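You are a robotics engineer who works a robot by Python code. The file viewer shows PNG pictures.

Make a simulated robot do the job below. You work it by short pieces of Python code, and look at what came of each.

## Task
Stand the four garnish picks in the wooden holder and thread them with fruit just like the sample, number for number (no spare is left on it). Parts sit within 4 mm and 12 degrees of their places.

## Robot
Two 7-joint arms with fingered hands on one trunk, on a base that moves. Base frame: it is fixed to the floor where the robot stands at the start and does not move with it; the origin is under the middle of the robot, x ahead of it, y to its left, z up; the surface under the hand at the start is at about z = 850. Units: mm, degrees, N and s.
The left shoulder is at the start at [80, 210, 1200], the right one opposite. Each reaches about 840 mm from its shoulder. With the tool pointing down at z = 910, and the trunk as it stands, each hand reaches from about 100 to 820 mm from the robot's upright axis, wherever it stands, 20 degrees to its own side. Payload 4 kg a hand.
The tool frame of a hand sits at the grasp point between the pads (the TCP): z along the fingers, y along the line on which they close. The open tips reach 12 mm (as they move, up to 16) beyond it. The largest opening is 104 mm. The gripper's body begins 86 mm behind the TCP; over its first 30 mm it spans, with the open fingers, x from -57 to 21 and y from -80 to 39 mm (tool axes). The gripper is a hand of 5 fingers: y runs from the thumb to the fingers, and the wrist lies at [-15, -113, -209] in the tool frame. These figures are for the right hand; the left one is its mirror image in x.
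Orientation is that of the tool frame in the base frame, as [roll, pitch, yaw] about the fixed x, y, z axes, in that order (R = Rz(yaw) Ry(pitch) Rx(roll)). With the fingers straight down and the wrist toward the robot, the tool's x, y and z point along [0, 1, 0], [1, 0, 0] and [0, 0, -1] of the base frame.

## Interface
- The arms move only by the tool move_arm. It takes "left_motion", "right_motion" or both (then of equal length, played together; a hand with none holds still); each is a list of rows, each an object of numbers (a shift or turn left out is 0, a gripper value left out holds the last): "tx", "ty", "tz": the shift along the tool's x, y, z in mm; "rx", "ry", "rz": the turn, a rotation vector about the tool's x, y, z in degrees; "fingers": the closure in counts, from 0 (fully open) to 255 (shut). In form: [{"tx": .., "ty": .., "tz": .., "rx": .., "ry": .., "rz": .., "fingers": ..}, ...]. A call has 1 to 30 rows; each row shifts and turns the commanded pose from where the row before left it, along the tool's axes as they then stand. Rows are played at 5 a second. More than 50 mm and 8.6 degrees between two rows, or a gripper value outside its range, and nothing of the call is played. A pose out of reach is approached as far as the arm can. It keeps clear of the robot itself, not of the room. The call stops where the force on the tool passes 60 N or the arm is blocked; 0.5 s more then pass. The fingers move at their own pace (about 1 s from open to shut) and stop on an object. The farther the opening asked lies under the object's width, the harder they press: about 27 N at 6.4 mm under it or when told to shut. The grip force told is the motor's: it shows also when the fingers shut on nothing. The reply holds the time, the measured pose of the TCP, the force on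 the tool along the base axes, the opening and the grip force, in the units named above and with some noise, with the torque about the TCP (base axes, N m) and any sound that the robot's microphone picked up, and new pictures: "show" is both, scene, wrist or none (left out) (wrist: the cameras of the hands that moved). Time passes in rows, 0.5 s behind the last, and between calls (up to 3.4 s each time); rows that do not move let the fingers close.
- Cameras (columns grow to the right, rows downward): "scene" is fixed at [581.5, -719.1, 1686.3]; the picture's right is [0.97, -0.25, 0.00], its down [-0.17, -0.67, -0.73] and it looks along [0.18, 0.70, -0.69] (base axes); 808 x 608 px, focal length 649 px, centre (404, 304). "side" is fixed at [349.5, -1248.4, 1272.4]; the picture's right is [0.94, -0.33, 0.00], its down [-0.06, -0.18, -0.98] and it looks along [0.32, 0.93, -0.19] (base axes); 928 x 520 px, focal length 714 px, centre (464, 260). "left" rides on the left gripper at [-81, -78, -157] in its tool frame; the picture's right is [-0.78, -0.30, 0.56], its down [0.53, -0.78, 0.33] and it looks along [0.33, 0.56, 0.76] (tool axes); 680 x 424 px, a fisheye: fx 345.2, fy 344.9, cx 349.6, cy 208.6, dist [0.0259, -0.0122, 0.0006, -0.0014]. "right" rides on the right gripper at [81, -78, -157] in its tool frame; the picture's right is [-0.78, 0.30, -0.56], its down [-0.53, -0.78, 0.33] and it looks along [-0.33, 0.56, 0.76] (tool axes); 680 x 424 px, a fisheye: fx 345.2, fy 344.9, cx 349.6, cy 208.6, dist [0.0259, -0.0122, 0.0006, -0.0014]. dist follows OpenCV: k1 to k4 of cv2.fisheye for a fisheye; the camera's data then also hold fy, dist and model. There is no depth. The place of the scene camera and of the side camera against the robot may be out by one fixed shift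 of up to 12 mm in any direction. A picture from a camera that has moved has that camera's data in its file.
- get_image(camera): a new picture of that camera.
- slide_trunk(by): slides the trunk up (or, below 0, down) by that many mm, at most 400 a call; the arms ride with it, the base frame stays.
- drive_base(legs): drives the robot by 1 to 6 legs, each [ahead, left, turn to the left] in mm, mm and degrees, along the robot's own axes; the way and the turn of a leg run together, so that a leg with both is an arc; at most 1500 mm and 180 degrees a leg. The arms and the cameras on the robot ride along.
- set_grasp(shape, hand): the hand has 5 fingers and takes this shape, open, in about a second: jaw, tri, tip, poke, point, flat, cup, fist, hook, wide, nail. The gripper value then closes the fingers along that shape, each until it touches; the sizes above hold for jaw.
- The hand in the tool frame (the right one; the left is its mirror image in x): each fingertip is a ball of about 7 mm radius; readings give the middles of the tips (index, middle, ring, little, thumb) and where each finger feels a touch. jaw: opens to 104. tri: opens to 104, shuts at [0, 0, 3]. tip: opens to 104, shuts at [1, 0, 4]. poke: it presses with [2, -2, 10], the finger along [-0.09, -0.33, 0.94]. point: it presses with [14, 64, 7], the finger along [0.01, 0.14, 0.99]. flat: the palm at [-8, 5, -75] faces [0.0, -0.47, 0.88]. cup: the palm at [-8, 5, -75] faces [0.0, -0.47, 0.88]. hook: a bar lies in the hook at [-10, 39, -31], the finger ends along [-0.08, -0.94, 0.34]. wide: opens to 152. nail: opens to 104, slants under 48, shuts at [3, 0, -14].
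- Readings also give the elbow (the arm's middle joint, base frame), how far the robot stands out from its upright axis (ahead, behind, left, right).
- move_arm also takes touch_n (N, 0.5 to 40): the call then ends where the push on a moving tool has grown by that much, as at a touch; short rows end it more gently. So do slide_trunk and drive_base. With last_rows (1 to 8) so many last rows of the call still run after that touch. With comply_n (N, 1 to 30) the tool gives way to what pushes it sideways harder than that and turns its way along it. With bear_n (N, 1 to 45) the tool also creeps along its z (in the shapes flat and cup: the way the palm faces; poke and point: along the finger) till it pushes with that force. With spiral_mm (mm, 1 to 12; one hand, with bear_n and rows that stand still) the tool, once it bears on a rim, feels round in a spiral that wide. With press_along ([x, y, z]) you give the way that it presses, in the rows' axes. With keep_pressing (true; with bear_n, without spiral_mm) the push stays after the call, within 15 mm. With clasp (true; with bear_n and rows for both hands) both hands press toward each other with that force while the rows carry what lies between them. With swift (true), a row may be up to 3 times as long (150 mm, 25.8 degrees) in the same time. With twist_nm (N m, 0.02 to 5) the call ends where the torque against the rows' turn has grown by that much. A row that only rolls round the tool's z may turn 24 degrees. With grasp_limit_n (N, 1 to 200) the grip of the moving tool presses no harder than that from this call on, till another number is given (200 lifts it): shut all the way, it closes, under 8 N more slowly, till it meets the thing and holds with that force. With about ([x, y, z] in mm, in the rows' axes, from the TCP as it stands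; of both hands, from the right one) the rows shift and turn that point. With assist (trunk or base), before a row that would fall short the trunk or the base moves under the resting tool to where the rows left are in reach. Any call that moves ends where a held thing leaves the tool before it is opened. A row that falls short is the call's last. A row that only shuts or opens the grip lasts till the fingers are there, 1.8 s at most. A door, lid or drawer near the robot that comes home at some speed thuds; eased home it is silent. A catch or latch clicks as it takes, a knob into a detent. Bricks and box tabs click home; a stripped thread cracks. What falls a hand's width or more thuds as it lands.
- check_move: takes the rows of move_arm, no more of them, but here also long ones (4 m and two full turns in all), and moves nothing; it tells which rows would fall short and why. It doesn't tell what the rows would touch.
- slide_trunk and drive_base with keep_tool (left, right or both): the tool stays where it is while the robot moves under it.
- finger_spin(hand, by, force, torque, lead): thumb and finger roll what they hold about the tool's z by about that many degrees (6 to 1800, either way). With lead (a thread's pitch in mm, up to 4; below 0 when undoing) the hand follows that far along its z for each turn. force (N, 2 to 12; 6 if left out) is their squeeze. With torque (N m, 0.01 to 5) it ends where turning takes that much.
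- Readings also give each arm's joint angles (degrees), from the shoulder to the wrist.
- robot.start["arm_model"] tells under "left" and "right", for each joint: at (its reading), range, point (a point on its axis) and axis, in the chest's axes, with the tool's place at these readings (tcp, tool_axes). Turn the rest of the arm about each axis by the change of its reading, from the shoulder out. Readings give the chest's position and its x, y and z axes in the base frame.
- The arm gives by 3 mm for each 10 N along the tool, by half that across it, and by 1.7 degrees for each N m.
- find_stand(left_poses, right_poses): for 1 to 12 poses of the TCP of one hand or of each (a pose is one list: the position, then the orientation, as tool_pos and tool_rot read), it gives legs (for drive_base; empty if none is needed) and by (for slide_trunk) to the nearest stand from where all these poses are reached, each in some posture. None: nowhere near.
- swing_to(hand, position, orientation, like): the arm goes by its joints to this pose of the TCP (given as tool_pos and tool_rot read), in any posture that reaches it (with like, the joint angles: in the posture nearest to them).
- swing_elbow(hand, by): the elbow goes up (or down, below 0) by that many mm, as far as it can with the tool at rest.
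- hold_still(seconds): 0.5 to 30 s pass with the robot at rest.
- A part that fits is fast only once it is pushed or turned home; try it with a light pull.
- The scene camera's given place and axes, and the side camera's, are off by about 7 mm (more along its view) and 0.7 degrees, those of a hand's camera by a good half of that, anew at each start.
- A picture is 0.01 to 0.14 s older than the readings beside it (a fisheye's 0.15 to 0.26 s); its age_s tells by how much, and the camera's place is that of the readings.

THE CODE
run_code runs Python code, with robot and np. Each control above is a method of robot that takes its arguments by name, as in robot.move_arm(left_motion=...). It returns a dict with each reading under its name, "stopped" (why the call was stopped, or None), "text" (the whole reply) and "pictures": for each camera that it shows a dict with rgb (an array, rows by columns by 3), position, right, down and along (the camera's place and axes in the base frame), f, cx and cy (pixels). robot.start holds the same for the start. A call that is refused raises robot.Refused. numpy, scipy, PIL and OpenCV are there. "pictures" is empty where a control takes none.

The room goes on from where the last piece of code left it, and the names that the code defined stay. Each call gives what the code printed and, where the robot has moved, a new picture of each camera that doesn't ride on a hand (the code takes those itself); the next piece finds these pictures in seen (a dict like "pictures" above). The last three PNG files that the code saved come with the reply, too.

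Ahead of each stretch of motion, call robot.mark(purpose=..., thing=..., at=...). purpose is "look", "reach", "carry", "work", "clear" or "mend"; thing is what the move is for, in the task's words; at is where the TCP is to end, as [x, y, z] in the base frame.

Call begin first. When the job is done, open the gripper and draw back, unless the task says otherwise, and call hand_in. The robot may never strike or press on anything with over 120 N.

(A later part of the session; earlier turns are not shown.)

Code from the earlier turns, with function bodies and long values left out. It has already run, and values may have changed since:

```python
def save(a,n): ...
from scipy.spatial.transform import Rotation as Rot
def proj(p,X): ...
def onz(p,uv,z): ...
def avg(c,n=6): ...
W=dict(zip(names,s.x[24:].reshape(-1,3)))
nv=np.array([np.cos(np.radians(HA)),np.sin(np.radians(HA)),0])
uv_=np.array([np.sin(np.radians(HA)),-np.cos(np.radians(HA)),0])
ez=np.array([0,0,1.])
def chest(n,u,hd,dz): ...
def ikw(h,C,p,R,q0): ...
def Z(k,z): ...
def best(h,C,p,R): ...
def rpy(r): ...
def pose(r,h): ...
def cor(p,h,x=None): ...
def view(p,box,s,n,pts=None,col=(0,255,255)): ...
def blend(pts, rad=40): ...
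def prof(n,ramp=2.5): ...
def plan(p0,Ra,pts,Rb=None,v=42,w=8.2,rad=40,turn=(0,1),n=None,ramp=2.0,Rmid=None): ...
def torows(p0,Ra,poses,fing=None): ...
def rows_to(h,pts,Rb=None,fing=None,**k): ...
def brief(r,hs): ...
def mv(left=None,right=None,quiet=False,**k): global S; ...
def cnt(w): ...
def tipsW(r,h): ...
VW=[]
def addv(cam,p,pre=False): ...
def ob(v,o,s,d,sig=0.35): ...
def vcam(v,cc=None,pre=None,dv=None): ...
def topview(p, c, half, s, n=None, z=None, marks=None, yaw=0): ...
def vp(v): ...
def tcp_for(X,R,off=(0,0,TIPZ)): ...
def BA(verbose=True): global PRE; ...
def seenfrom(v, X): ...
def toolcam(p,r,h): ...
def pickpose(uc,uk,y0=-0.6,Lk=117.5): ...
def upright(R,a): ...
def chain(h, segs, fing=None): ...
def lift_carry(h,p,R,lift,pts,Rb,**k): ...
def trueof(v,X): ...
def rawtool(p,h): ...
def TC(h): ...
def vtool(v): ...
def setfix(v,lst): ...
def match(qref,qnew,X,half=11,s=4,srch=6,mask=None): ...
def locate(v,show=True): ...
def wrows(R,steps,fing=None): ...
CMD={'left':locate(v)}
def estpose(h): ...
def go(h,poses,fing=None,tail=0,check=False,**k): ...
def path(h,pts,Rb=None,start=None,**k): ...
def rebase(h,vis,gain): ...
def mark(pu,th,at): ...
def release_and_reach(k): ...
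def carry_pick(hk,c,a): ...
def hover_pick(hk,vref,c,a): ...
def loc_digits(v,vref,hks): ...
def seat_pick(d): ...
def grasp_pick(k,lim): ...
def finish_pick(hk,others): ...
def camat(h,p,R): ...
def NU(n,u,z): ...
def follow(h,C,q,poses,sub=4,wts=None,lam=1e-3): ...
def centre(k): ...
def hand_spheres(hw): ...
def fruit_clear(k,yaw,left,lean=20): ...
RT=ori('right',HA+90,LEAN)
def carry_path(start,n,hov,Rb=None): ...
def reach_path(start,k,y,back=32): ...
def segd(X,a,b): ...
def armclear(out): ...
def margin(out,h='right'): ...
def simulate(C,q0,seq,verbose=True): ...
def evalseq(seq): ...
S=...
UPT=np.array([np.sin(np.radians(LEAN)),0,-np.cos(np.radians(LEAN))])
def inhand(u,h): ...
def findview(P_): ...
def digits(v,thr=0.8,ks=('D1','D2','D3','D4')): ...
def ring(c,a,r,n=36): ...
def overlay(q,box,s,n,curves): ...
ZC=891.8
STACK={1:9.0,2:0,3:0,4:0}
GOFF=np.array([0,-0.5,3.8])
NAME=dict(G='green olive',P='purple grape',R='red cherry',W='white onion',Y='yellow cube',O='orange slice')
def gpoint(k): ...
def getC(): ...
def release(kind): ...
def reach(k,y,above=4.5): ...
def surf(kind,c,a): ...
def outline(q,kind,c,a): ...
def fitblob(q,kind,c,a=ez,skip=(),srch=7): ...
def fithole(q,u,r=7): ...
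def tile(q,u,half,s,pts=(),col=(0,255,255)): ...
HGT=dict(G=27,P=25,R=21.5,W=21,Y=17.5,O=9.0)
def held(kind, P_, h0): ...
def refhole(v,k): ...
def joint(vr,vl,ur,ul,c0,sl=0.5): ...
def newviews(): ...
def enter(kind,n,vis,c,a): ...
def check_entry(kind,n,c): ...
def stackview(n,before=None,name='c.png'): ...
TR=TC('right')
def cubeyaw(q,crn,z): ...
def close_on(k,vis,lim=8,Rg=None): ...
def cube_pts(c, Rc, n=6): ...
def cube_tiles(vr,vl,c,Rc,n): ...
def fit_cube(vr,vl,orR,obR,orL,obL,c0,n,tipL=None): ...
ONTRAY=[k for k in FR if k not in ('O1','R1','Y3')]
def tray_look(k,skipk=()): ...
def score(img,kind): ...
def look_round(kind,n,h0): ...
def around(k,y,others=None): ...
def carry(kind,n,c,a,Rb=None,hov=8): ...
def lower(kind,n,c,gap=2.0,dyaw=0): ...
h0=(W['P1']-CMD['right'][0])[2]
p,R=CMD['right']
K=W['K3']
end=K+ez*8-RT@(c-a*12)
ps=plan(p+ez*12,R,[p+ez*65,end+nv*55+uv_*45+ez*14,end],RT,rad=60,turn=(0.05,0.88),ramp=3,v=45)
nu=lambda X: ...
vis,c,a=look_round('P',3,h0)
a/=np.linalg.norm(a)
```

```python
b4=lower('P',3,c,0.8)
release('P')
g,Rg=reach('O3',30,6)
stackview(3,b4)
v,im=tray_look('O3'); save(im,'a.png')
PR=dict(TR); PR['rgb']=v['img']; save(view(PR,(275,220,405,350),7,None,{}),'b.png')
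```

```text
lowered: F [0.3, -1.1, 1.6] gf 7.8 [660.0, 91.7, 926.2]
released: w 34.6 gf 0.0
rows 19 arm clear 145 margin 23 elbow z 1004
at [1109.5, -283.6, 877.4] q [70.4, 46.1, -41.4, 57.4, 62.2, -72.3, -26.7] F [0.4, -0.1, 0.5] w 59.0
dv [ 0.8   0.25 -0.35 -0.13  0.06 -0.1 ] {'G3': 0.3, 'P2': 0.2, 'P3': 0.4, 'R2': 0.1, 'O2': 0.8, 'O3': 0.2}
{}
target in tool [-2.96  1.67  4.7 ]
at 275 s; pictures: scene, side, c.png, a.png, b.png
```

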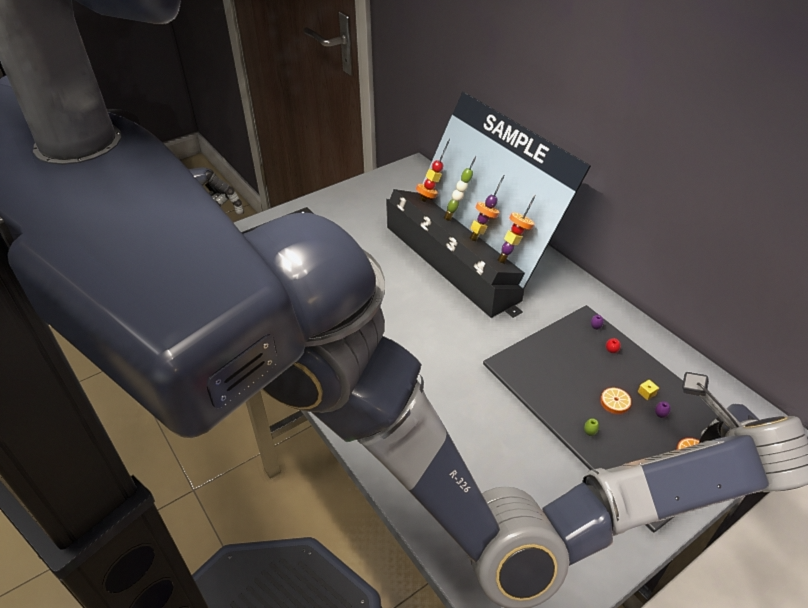

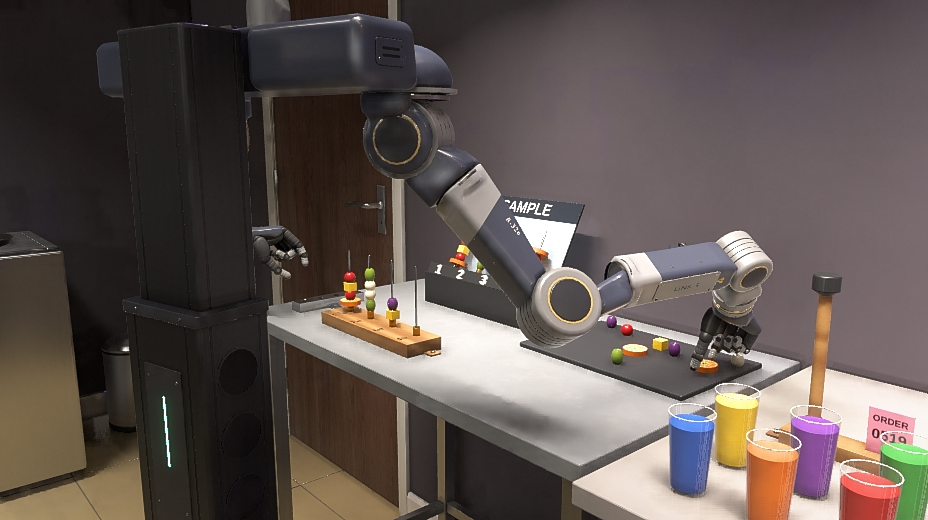

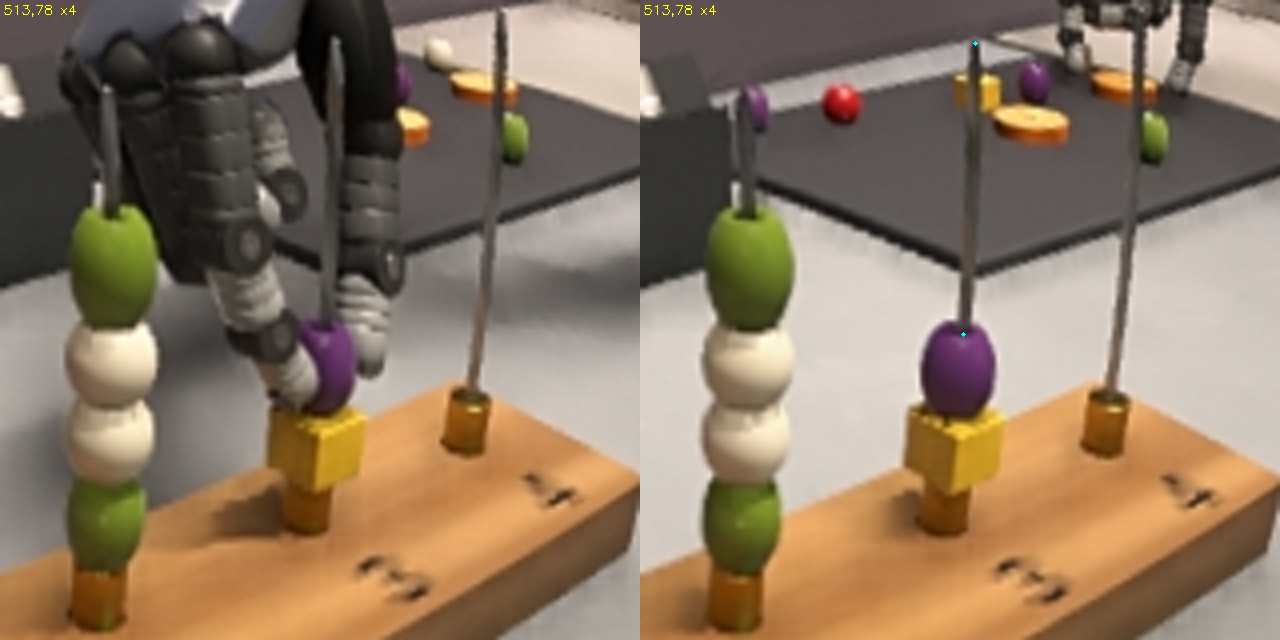

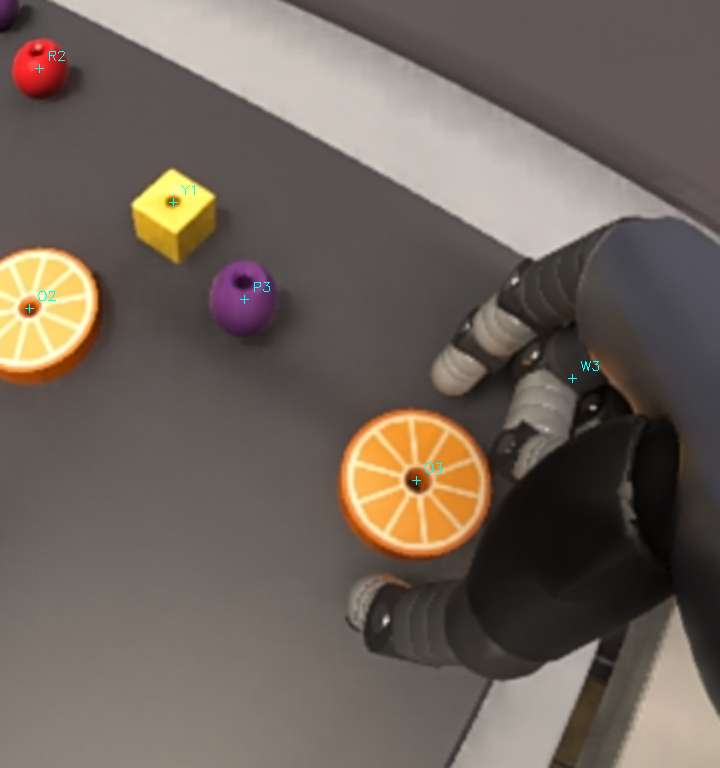

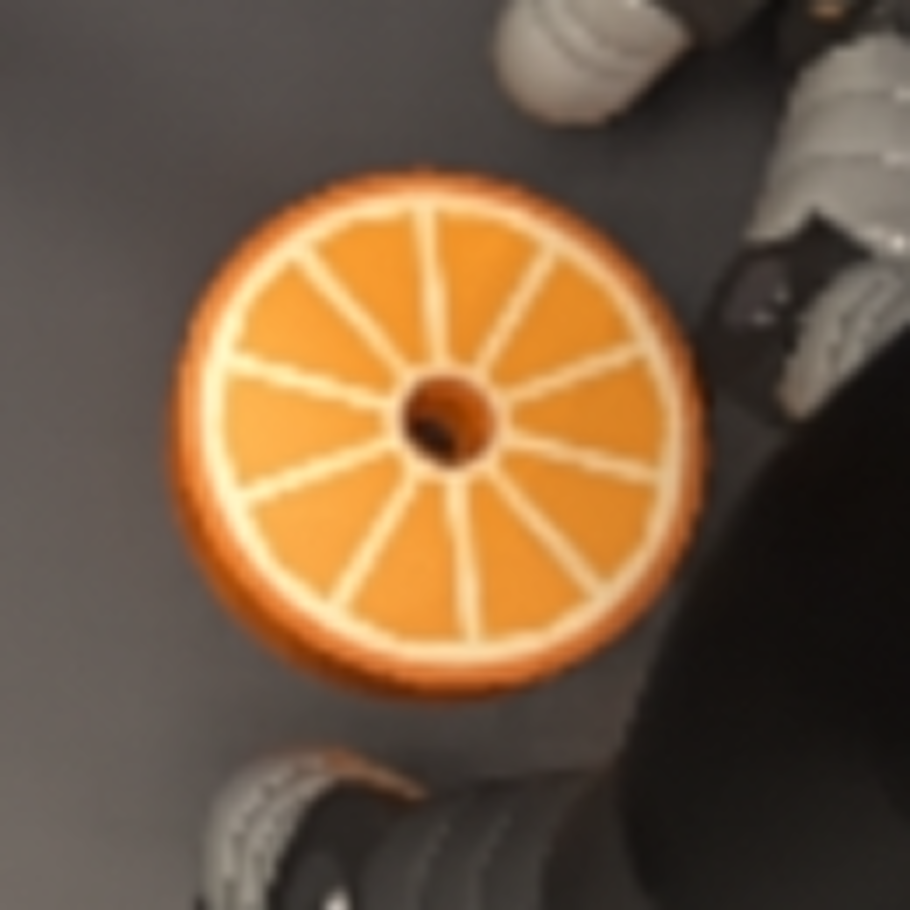

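```python
STACK[3]=41.5; HGT['P']=24.6
q0=vp(v); W['O3']=onz(q0,np.array([339.0,280.0]),W['O3'][2]); print(W['O3'])
rebase('right',vtool(v),1.0); p,R=CMD['right']; g=tcp_for(gpoint('O3'),R,GOFF); print(p,g)
ps=[(g+ez*z,R) for z in (2.6,1.6,0.8,0.0,-0.8,-1.6,-2.4)]
z0=S['right_tool_pos'][2]
go('right',ps,touch_n=1.5,quiet=True)
print(S['stopped'],S['right_tool_pos'],'dz',S['right_tool_pos'][2]-z0,'F',S['right_force'],'touch',S.get('right_touch'),CMD['right'][0],S['right_fingertips'])
v2=addv('right',avg('right',4)); VW.pop()
PR=dict(TR); PR['rgb']=v2['img']; save(view(PR,(275,220,405,350),7,None,{}),'b.png')
```

```text
[1109.6  -282.78  869.24]
vis-cmd [-1.88  0.26 -0.53] [-0.06  0.22 -0.01]
[1108.47 -283.36  878.03] [1110.78 -283.61  872.55]
t 277.1 stopped: stopped in row 7 (right hand): the force on the tool changed by as much as was asked; the commanded pose now lies on the row's line, as far along as the tool got
  right [1112.0, -282.9, 874.3] [-178.3, -20.1, 119.5] F [-0.1, 0.4, -0.4] T [-0.03, -0.02, -0.02] w 58.9 gf 0.1 tips [0.5, 35.9, 4.0] [-0.2, -37.3, 3.7] q [69.8, 46.3, -41.2, 56.0, 62.4, -71.5, -27.6] elb [763.5, -419.0, 1029.2]
  extra {'right_touch': [[-4.9, 38.5, 11.4], None, None, None, None], "right joints allow a turn about the tool's z of": [130.0, -40.0], 'stopped in row 7 (right hand)': "the force on the tool changed by as much as was asked; the commanded pose now lies on the row's line, as far along as the tool got"}
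stopped in row 7 (right hand): the force on the tool changed by as much as was asked; the commanded pose now lies on the row's line, as far along as the tool got [1112.0, -282.9, 874.3] dz -3.1000000000000227 F [-0.1, 0.4, -0.4] touch [[-4.9, 38.5, 11.4], None, None, None, None] [1111.82 -283.31  874.03] [[0.5, 35.9, 4.0], [-8.7, -3.5, -46.6], [-25.3, -6.9, -56.1], [-35.8, -8.2, -62.3], [-0.2, -37.3, 3.7]]
at 277 s; pictures: scene, side, b.png
```

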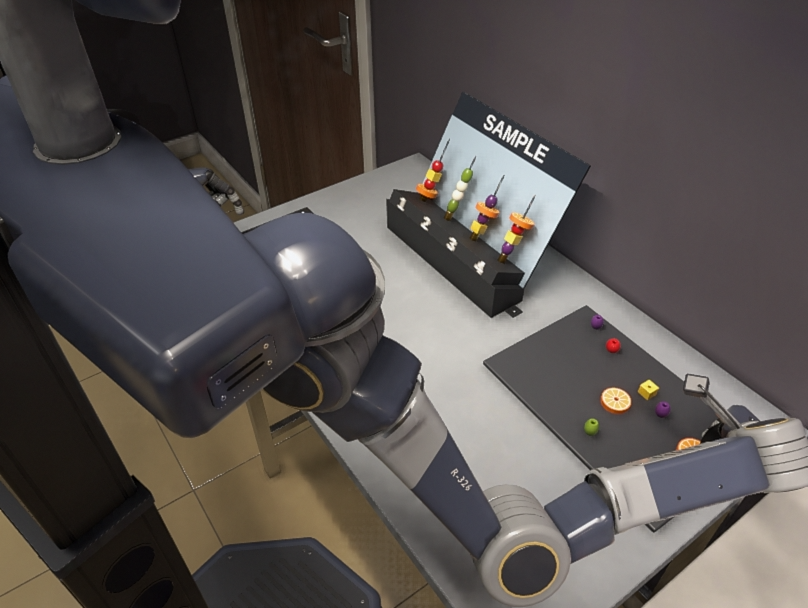

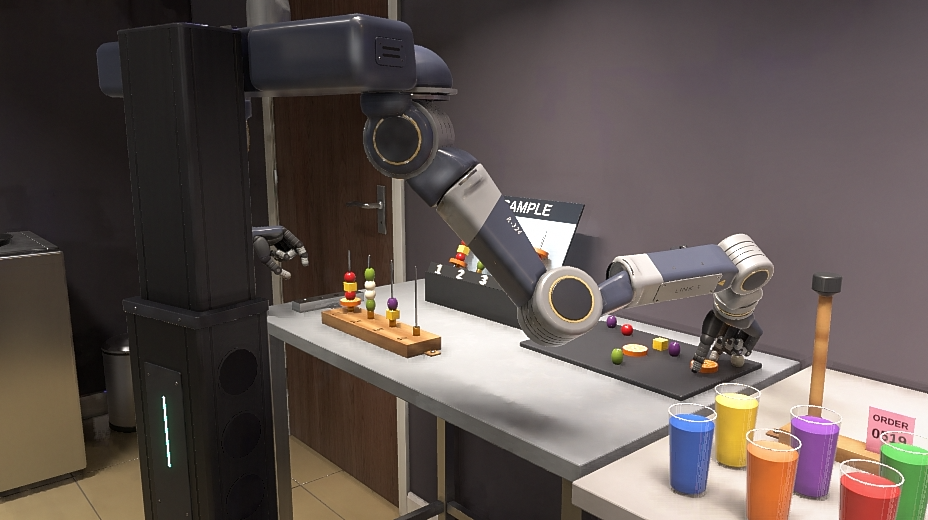

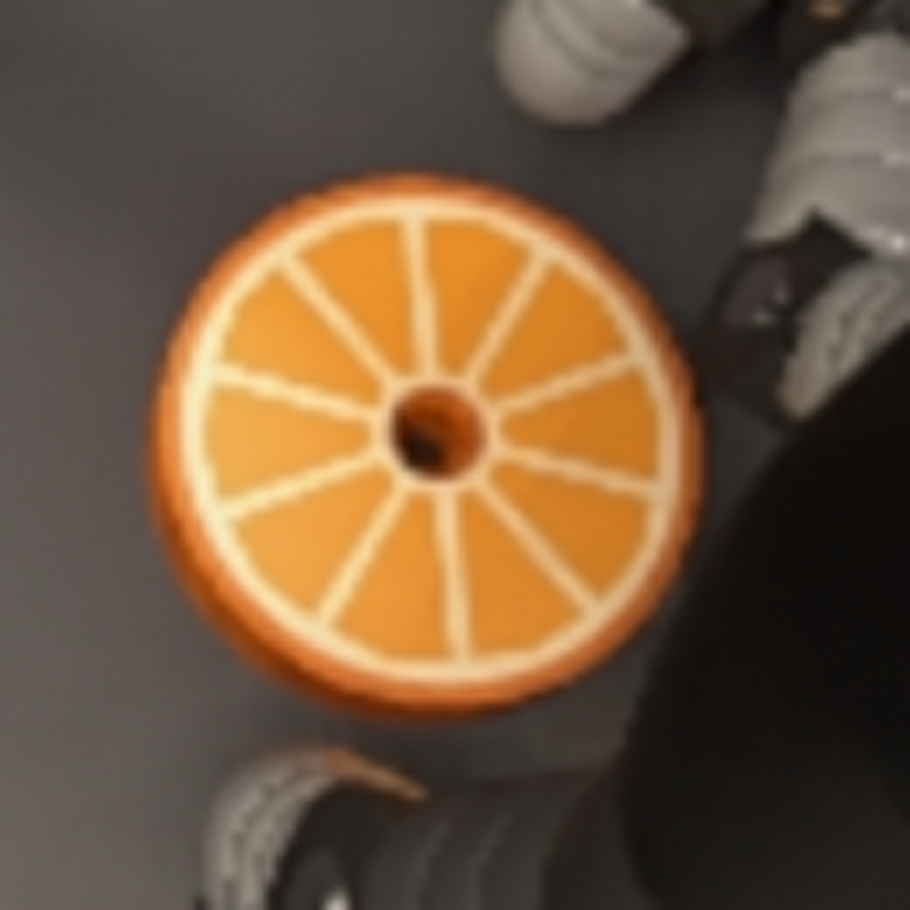

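```python
p,R=CMD['right']; q0=cor({**robot.get_image(camera='right')['pictures']['right']},'right') if False else None
top=inhand(np.array([337.6,281.9]),-4.8); print('top in tool',top)
R2=R@Rot.from_euler('x',1.3,degrees=True).as_matrix()
if (R2[2,1]-R[2,1])<0: R2=R@Rot.from_euler('x',-1.3,degrees=True).as_matrix()
print('y tilt',np.degrees(np.arcsin(R[2,1])),np.degrees(np.arcsin(R2[2,1])))
nail=np.array([-4.9,38.5,11.4]); p2=p+R@nail-R2@nail+ez*0.1
ex=R2[:,0].copy(); ex[2]=0; ex/=np.linalg.norm(ex)
d=(p+R@top)-(p2+R2@GOFF); print('offset',d@ex,d@R2[:,1],'dz',p2[2]-p[2]); p2=p2+ex*(d@ex)
go('right',[(p2,R2),(p2,R2)],fing=[None,255],grasp_limit_n=8,quiet=True)
for _ in range(2):
    print('w',S['right_gripper_width'],'gf',S['right_finger_force'],S.get('right_touch'),S['right_force'])
    if S['right_finger_force']>3 and S.get('right_touch') and S['right_touch'][0] and S['right_touch'][4]: break
    go('right',[(p2,R2)]*2,quiet=True)
print(S['right_fingertips'],S['right_tool_pos'])
PR=dict(TR); PR['rgb']=avg('right',4)['rgb']; save(view(PR,(275,220,405,350),7,None,{}),'b.png')
```

```text
top in tool [-0.91 -1.48  4.78]
y tilt -1.5953001151237969 -0.3741525294126443
offset -0.8321966228747439 -0.8168194818867386 dz -0.715970360397705
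w 37.2 gf 7.8 [[-1.5, 19.5, 3.7], None, None, None, [0.2, -21.3, 4.5]] [-0.5, 0.0, 1.0]
[[0.6, 23.8, 3.9], [-9.2, -3.4, -52.7], [-24.7, -6.7, -59.9], [-35.3, -6.6, -66.0], [-0.3, -27.4, 2.7]] [1112.5, -283.8, 873.4]
at 279 s; pictures: scene, side, b.png
```

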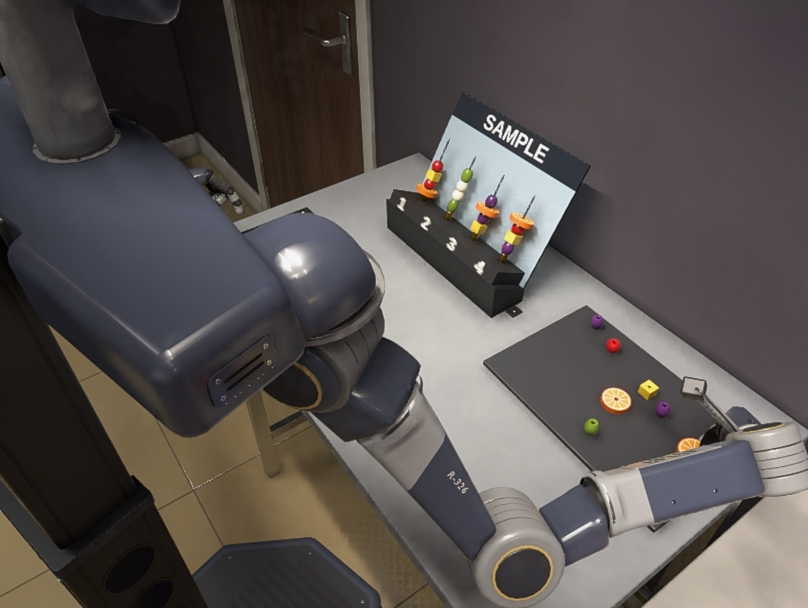

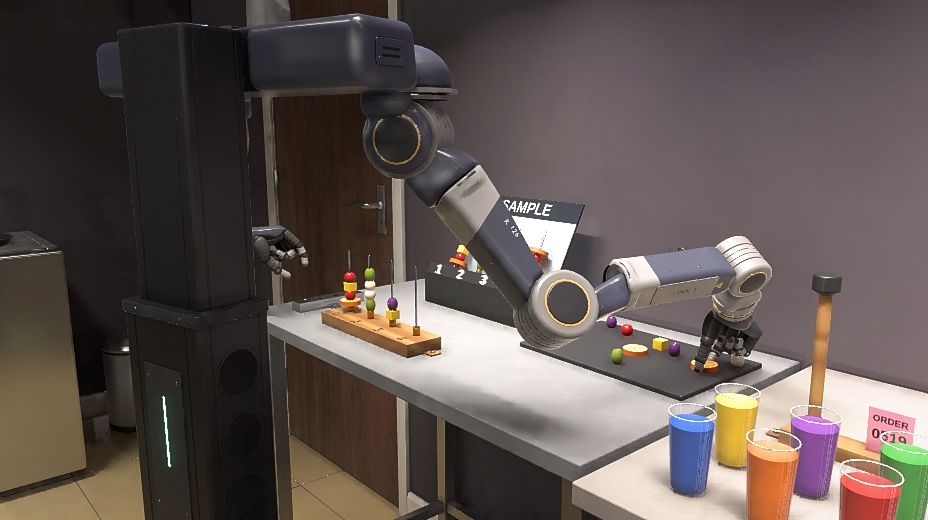

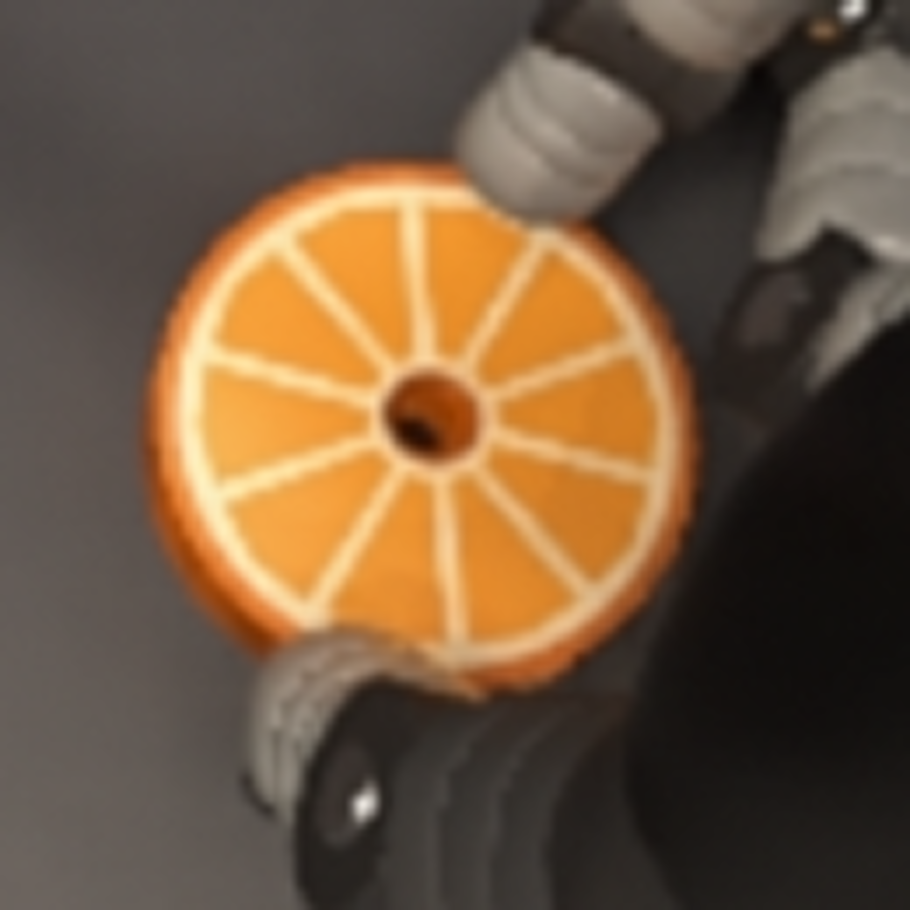

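```python
ONTRAY.remove('O3')
h0=-4.2; top=inhand(np.array([432/7+275,416/7+220]),h0); c=top-UPT*4.5; a=UPT; print(top,c)
p,R=CMD['right']; K=W['K3']
mark('carry',NAME['O'],np.r_[K[:2],ZC+STACK[3]+4.5]-RT@c)
go('right',[(p+ez*z,R) for z in (2,6,12)],quiet=True)
print('w',S['right_gripper_width'],'gf',S['right_finger_force'],S.get('right_touch'),S['right_force'])
PR=dict(TR); PR['rgb']=avg('right',4)['rgb']; save(view(PR,(275,220,405,350),7,None,{}),'b.png')
```

```text
[ 0.23 -0.53  4.55] [-1.31 -0.53  8.78]
w 36.6 gf 8.0 [[-0.6, 20.1, 4.5], None, None, None, [-0.2, -21.1, 4.9]] [-0.1, -0.3, 0.0]
at 280 s; pictures: scene, side, b.png
```

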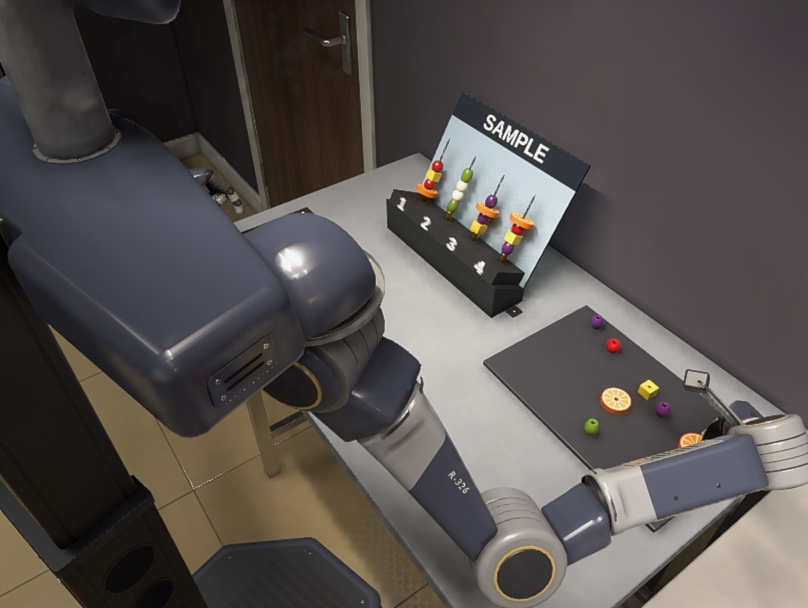

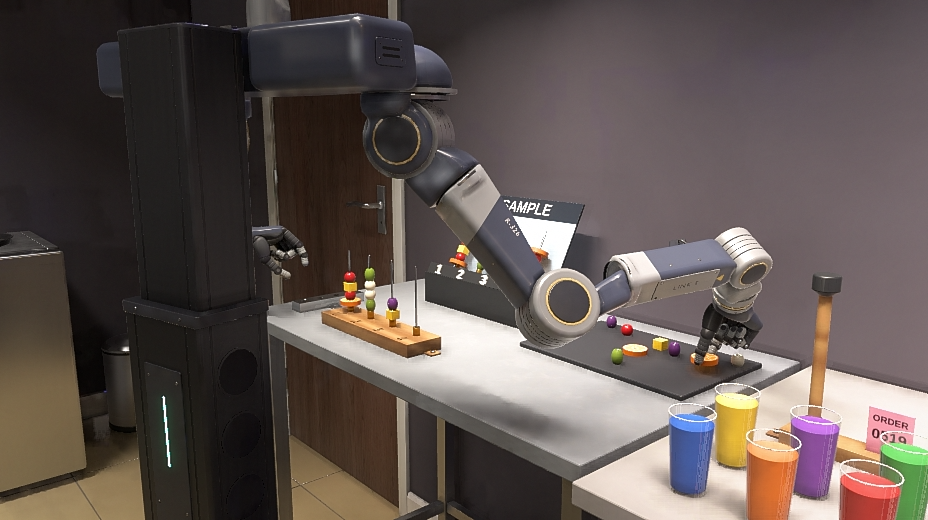

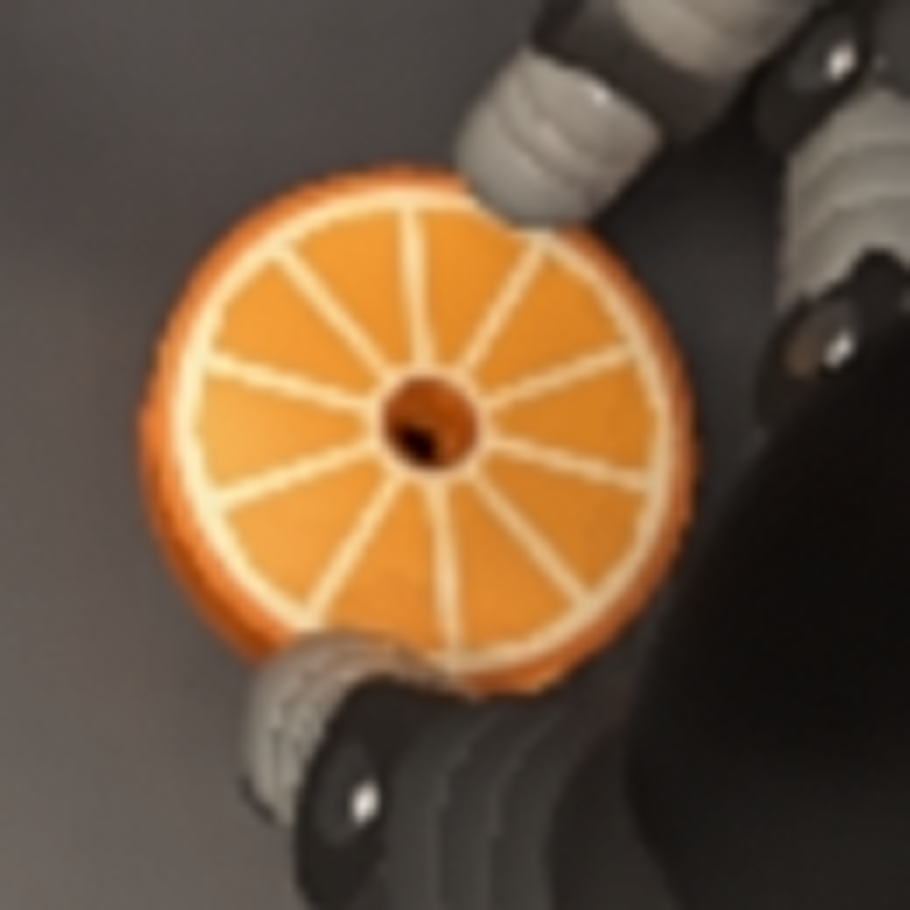

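```python
def carry_on(kind,n,c,a,hov=9,v=42):
    p,R=CMD['right']; K=W['K%d'%n]; end=K+ez*hov-RT@(c-a*HGT[kind]/2)
    ps=plan(p,R,[p+ez*53,end+nv*55+uv_*45+ez*14,end],RT,rad=60,turn=(0.05,0.88),ramp=3,v=v)
    o=follow('right',getC(),S['right_joint angles'],ps+[(end-ez*(125-STACK[n]),RT)],sub=2); print('rows',len(ps),'arm clear',round(armclear(o)),'margin',round(margin(o)))
    assert armclear(o)>70 and margin(o)>2
    go('right',ps,tail=1,check=True,quiet=True)
    print('at',S['right_tool_pos'],'w',S['right_gripper_width'],'gf',S['right_finger_force'],'q',S['right_joint angles'])
top=inhand(np.array([430/7+275,421/7+220]),-4.5); c=top-UPT*4.5
carry_on('O',3,c,a)
vr,vl=newviews()
def circ(X,ax,r,n=36):
    e1=np.cross(ax,[1,0,0]); e1/=np.linalg.norm(e1); e2=np.cross(ax,e1); t=np.linspace(0,2*np.pi,n,endpoint=False)
    return X+r*(np.cos(t)[:,None]*e1+np.sin(t)[:,None]*e2)
def slice_tiles(vr,vl,c,a,n,rad=22.0):
    p,R=vtool(vr); qr=vp(vr); ql=vp(vl); K=W['K%d'%n]; X=p+R@c; A=R@a
    E=np.vstack([circ(X+A*4.5,A,rad),circ(X-A*4.5,A,rad),[X+A*4.5]])
    t=[tile(qr,proj(qr,X),50,6),tile(ql,proj(ql,X-ez*3),30,10,[proj(ql,K)])]
    t2=[tile(qr,proj(qr,X),50,6,[proj(qr,E)]),tile(ql,proj(ql,X-ez*3),30,10,[proj(ql,E),proj(ql,K)])]
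    save(np.vstack([np.hstack(t),np.hstack(t2)]),'a.png'); print('bottom-tip',X-A*4.5-K)
slice_tiles(vr,vl,c,a,3)
```

```text
rows 19 arm clear 155 margin 19
at [661.4, 92.2, 1030.7] w 36.2 gf 8.0 q [16.9, 53.1, -57.9, 97.7, 76.6, -86.2, -2.7]
{'D1': 0.85, 'D2': 0.93, 'D3': 0.96, 'D4': 0.95} {'D1': 0.94, 'D2': 0.89, 'D3': 0.79, 'D4': 0.74}
bottom-tip [0.05 1.37 9.48]
at 285 s; pictures: scene, side, a.png
```

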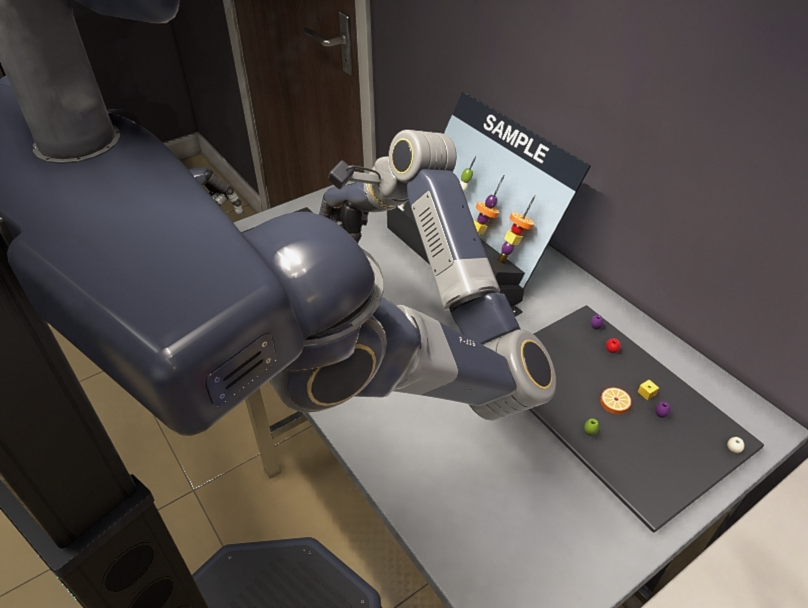

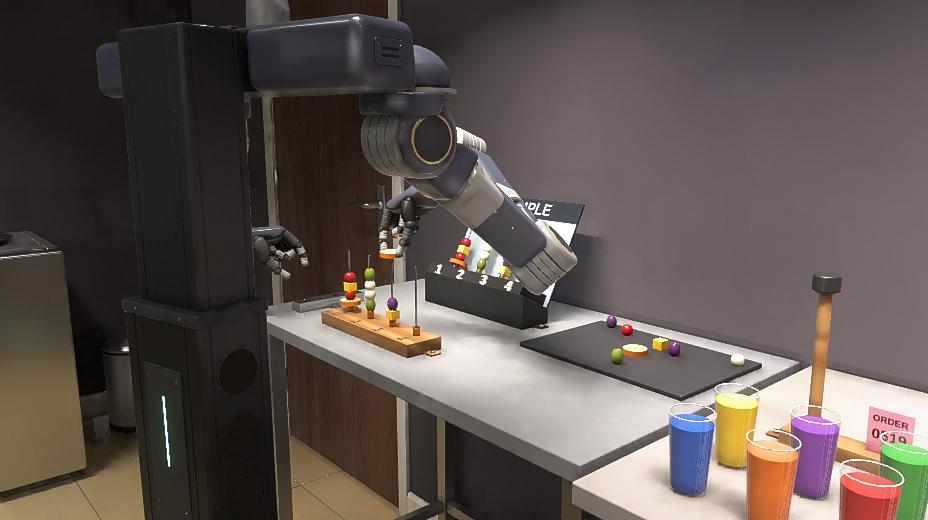

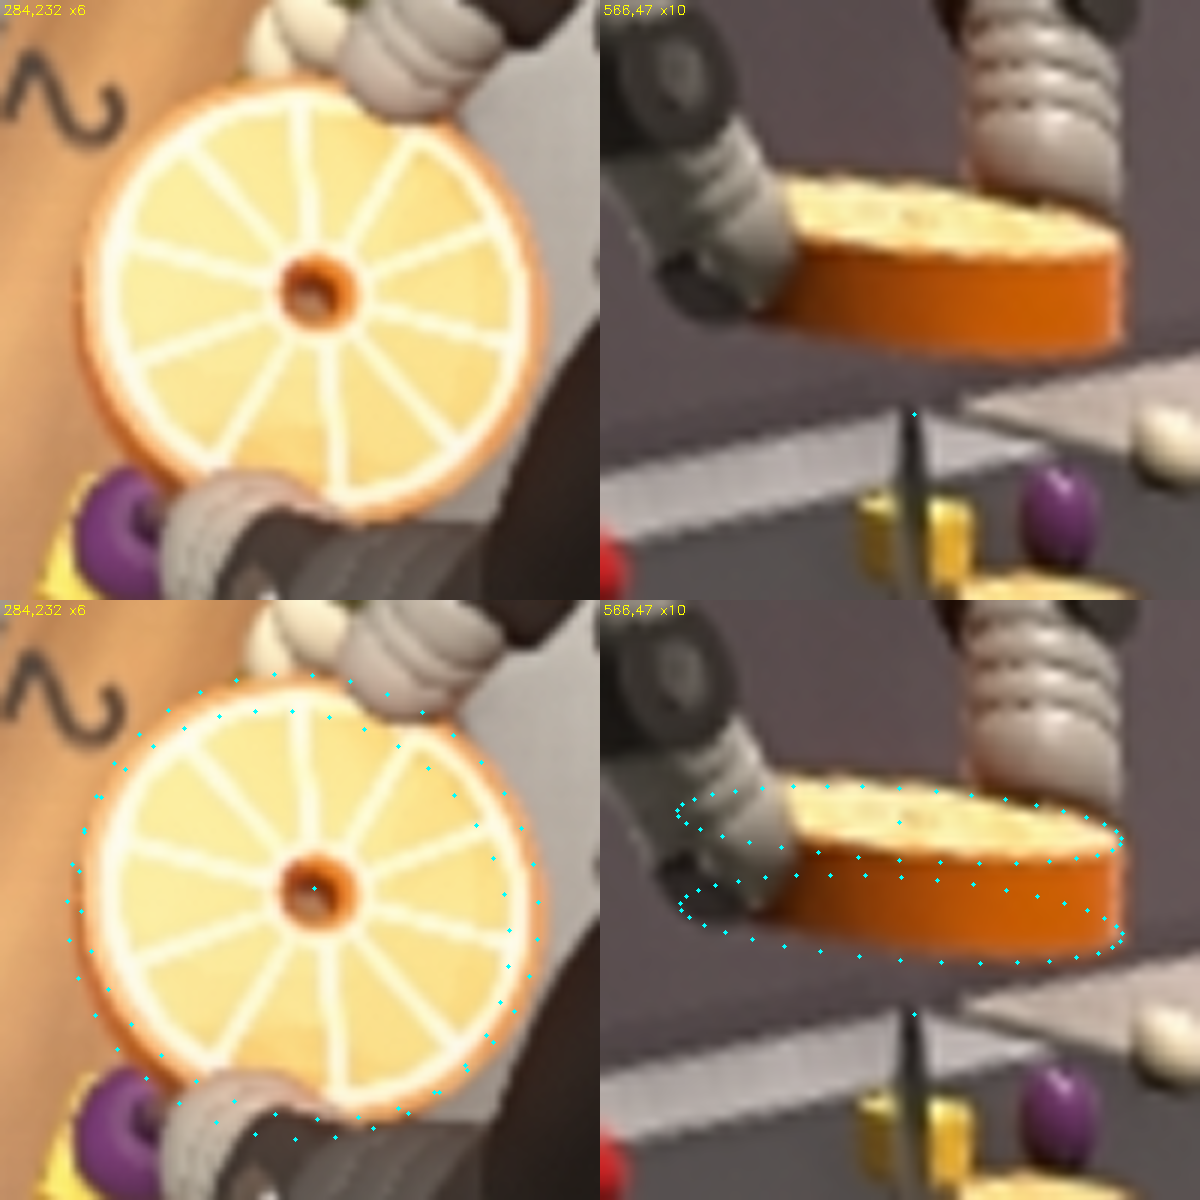

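```python
ur=np.array([319/6+284,293/6+232]); ul=np.array([566+30.7,47+21.6])
X=joint(vr,vl,ur,ul,inhand(ur,-4.5),0.7); vis=vtool(vr); p,R=vis; top=R.T@(X-p); c=top-UPT*4.5; a=UPT
print('top',top,'bottom-tip',X-R@a*9-W['K3'])
enter('O',3,vis,c,a)
d=check_entry('O',3,c)
```

```text
joint max res 1.2 dvR [-1.16 -0.88 -0.19]
top [-0.17 -1.29  4.29] bottom-tip [0.56 1.03 9.94]
vis-cmd [0.02 1.19 0.54] [ 0.23  0.08 -0.36]
entered: F [0.8, -0.5, -0.6] w 36.1 gf 7.6
at 286 s; pictures: scene, side, b.png
```

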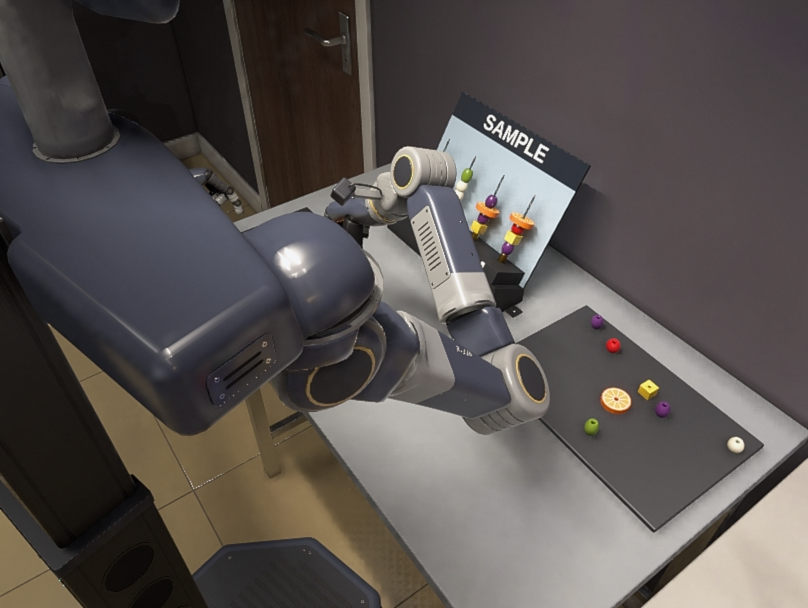

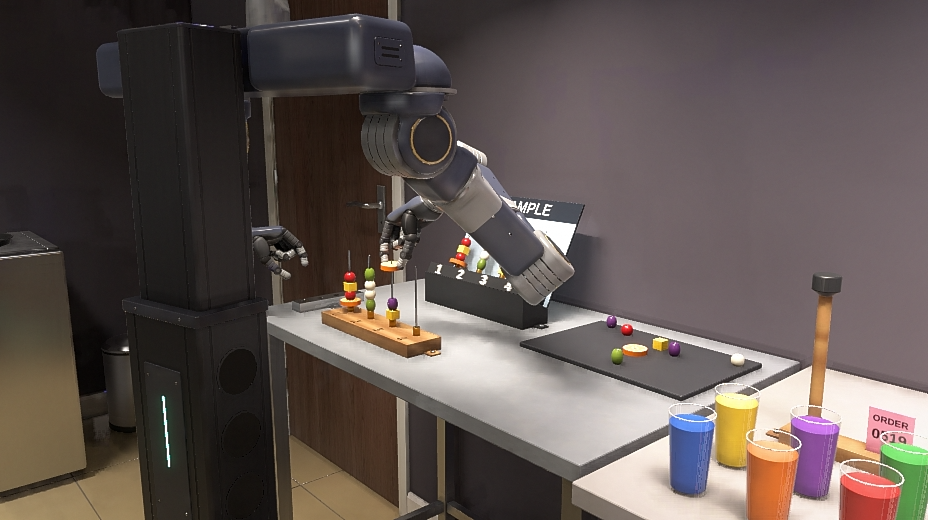

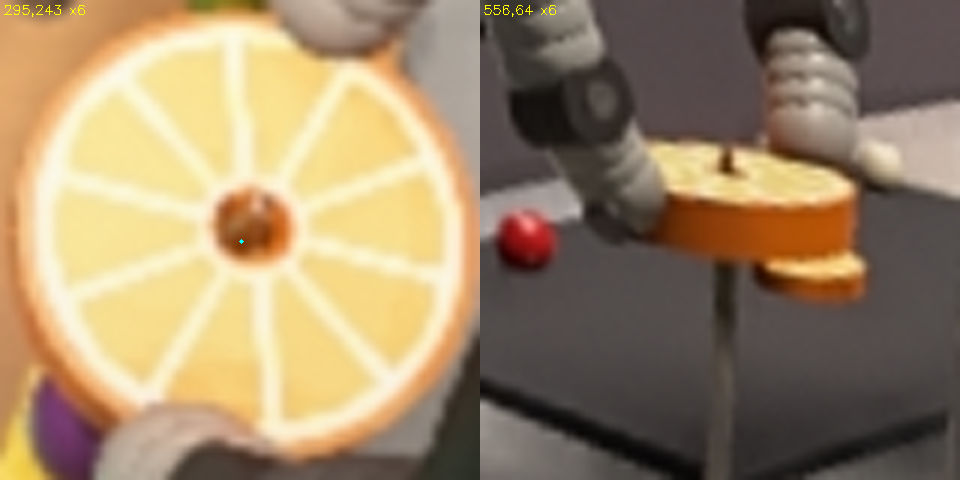

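```python
b4=lower('O',3,c,1.2)
release('O')
g,Rg=reach('P3',20)
stackview(3,b4)
v,im=tray_look('P3'); save(im,'a.png')
```

```text
lowered: F [-0.3, 0.3, -0.3] gf 7.9 [661.3, 90.4, 948.6]
released: w 59.1 gf 0.1
rows 20 arm clear 159 margin 24 elbow z 997
at [1104.9, -209.2, 881.1] q [67.2, 38.8, -45.2, 70.6, 50.0, -64.5, -4.6] F [-0.7, -0.6, -0.6] w 32.0
dv [ 1.62 -0.25  0.07 -0.06 -0.06  0.01] {'P2': 0.0, 'P3': 0.1, 'R2': 0.1, 'O2': 1.1}
{'P3': [-0.45, 0.26]}
target in tool [ 0.62 -1.33  4.81]
at 295 s; pictures: scene, side, c.png, a.png
```

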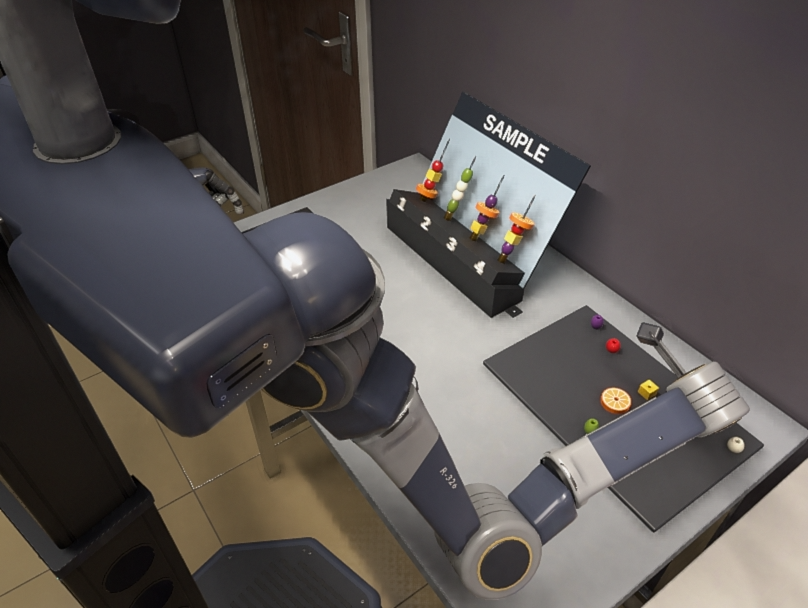

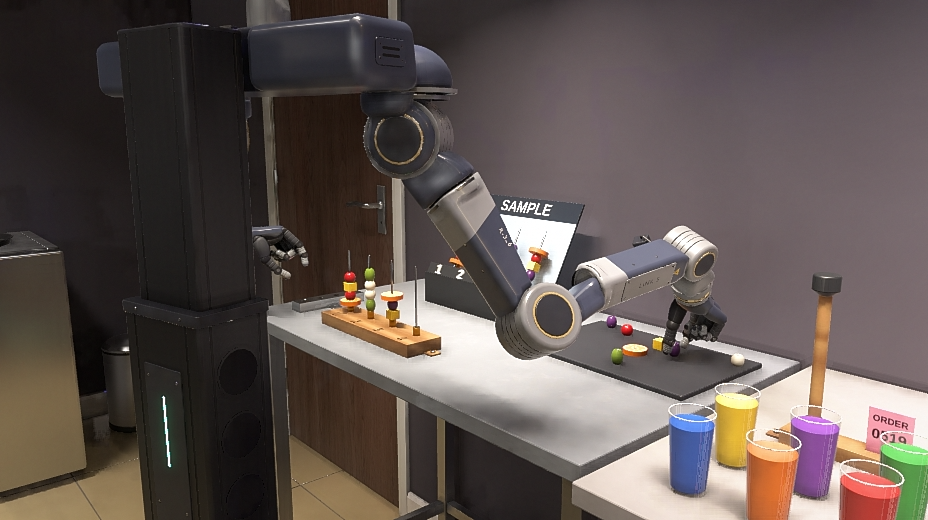

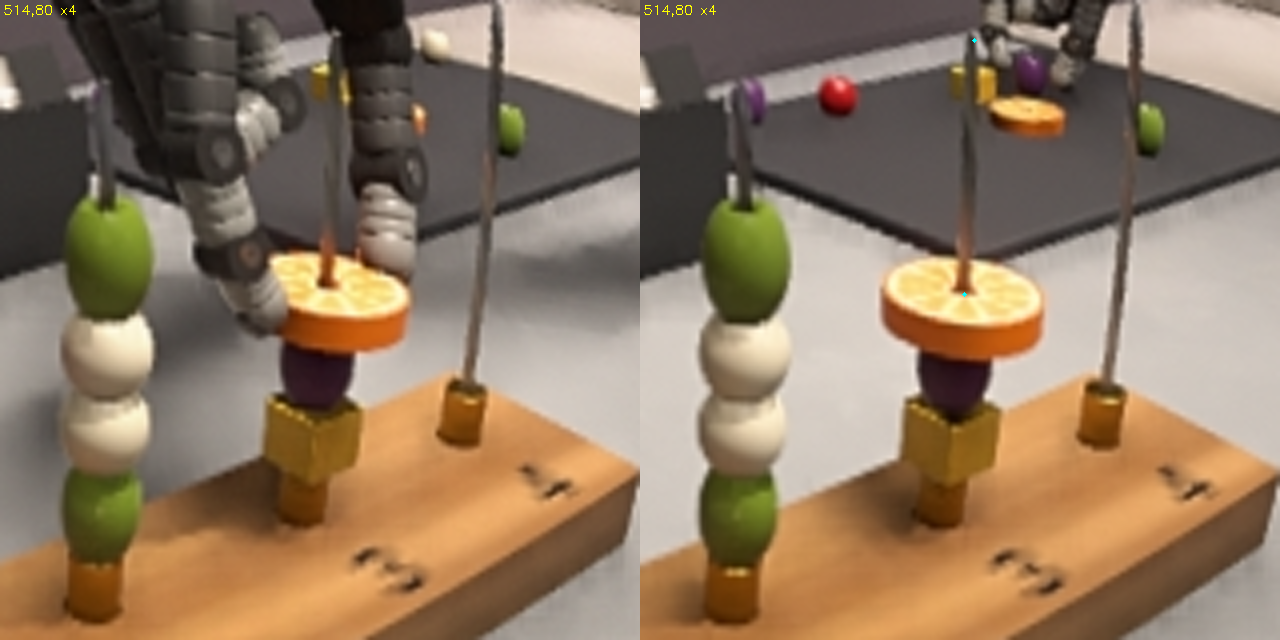

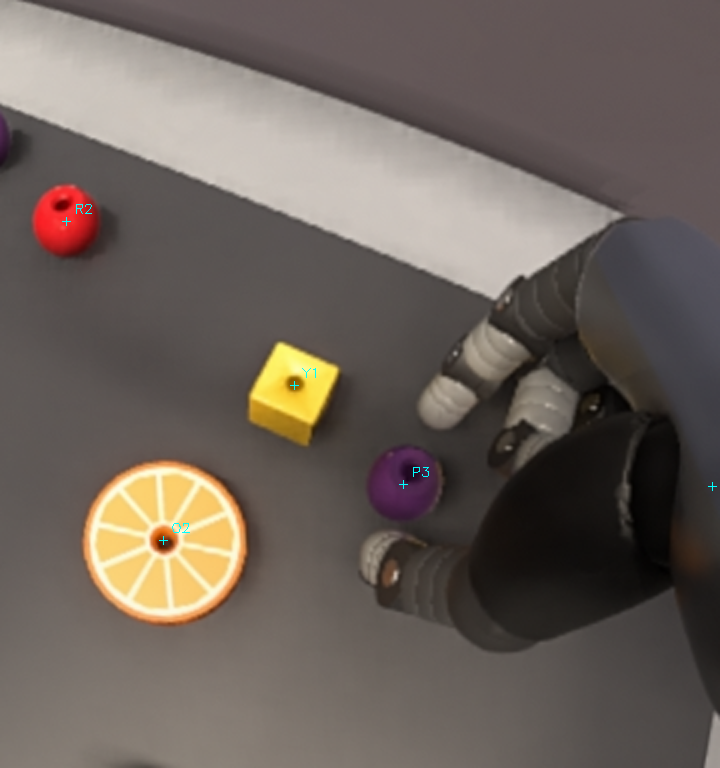

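```python
vP3=v; q0=vp(v)
save(np.hstack([tile(q0,proj(q0,W['Y1']),32,10),tile(q0,proj(q0,W['O2']),64,5)]),'b.png')
close_on('P3',vtool(v))
h0=(W['P3']-CMD['right'][0])[2]; print('h0',h0)
c,a,t1=held('P',avg('right',4),h0); ONTRAY.remove('P3'); save(t1,'a.png')
```

```text
vis-cmd [ 2.03 -1.62 -0.19] [-0.17  0.14 -0.01]
grip w 16.8 gf 8.1 touch [[0.5, 9.7, 4.1], None, None, None, [0.1, -8.3, 3.1]] F [0.2, -0.2, -0.1]
h0 -3.271278230546045
held c [-1.07  0.88  3.09] tilt 3.1 a [ 0.3  -0.03 -0.95] ds -0.68 res 0.26
at 296 s; pictures: scene, side, b.png, a.png
```

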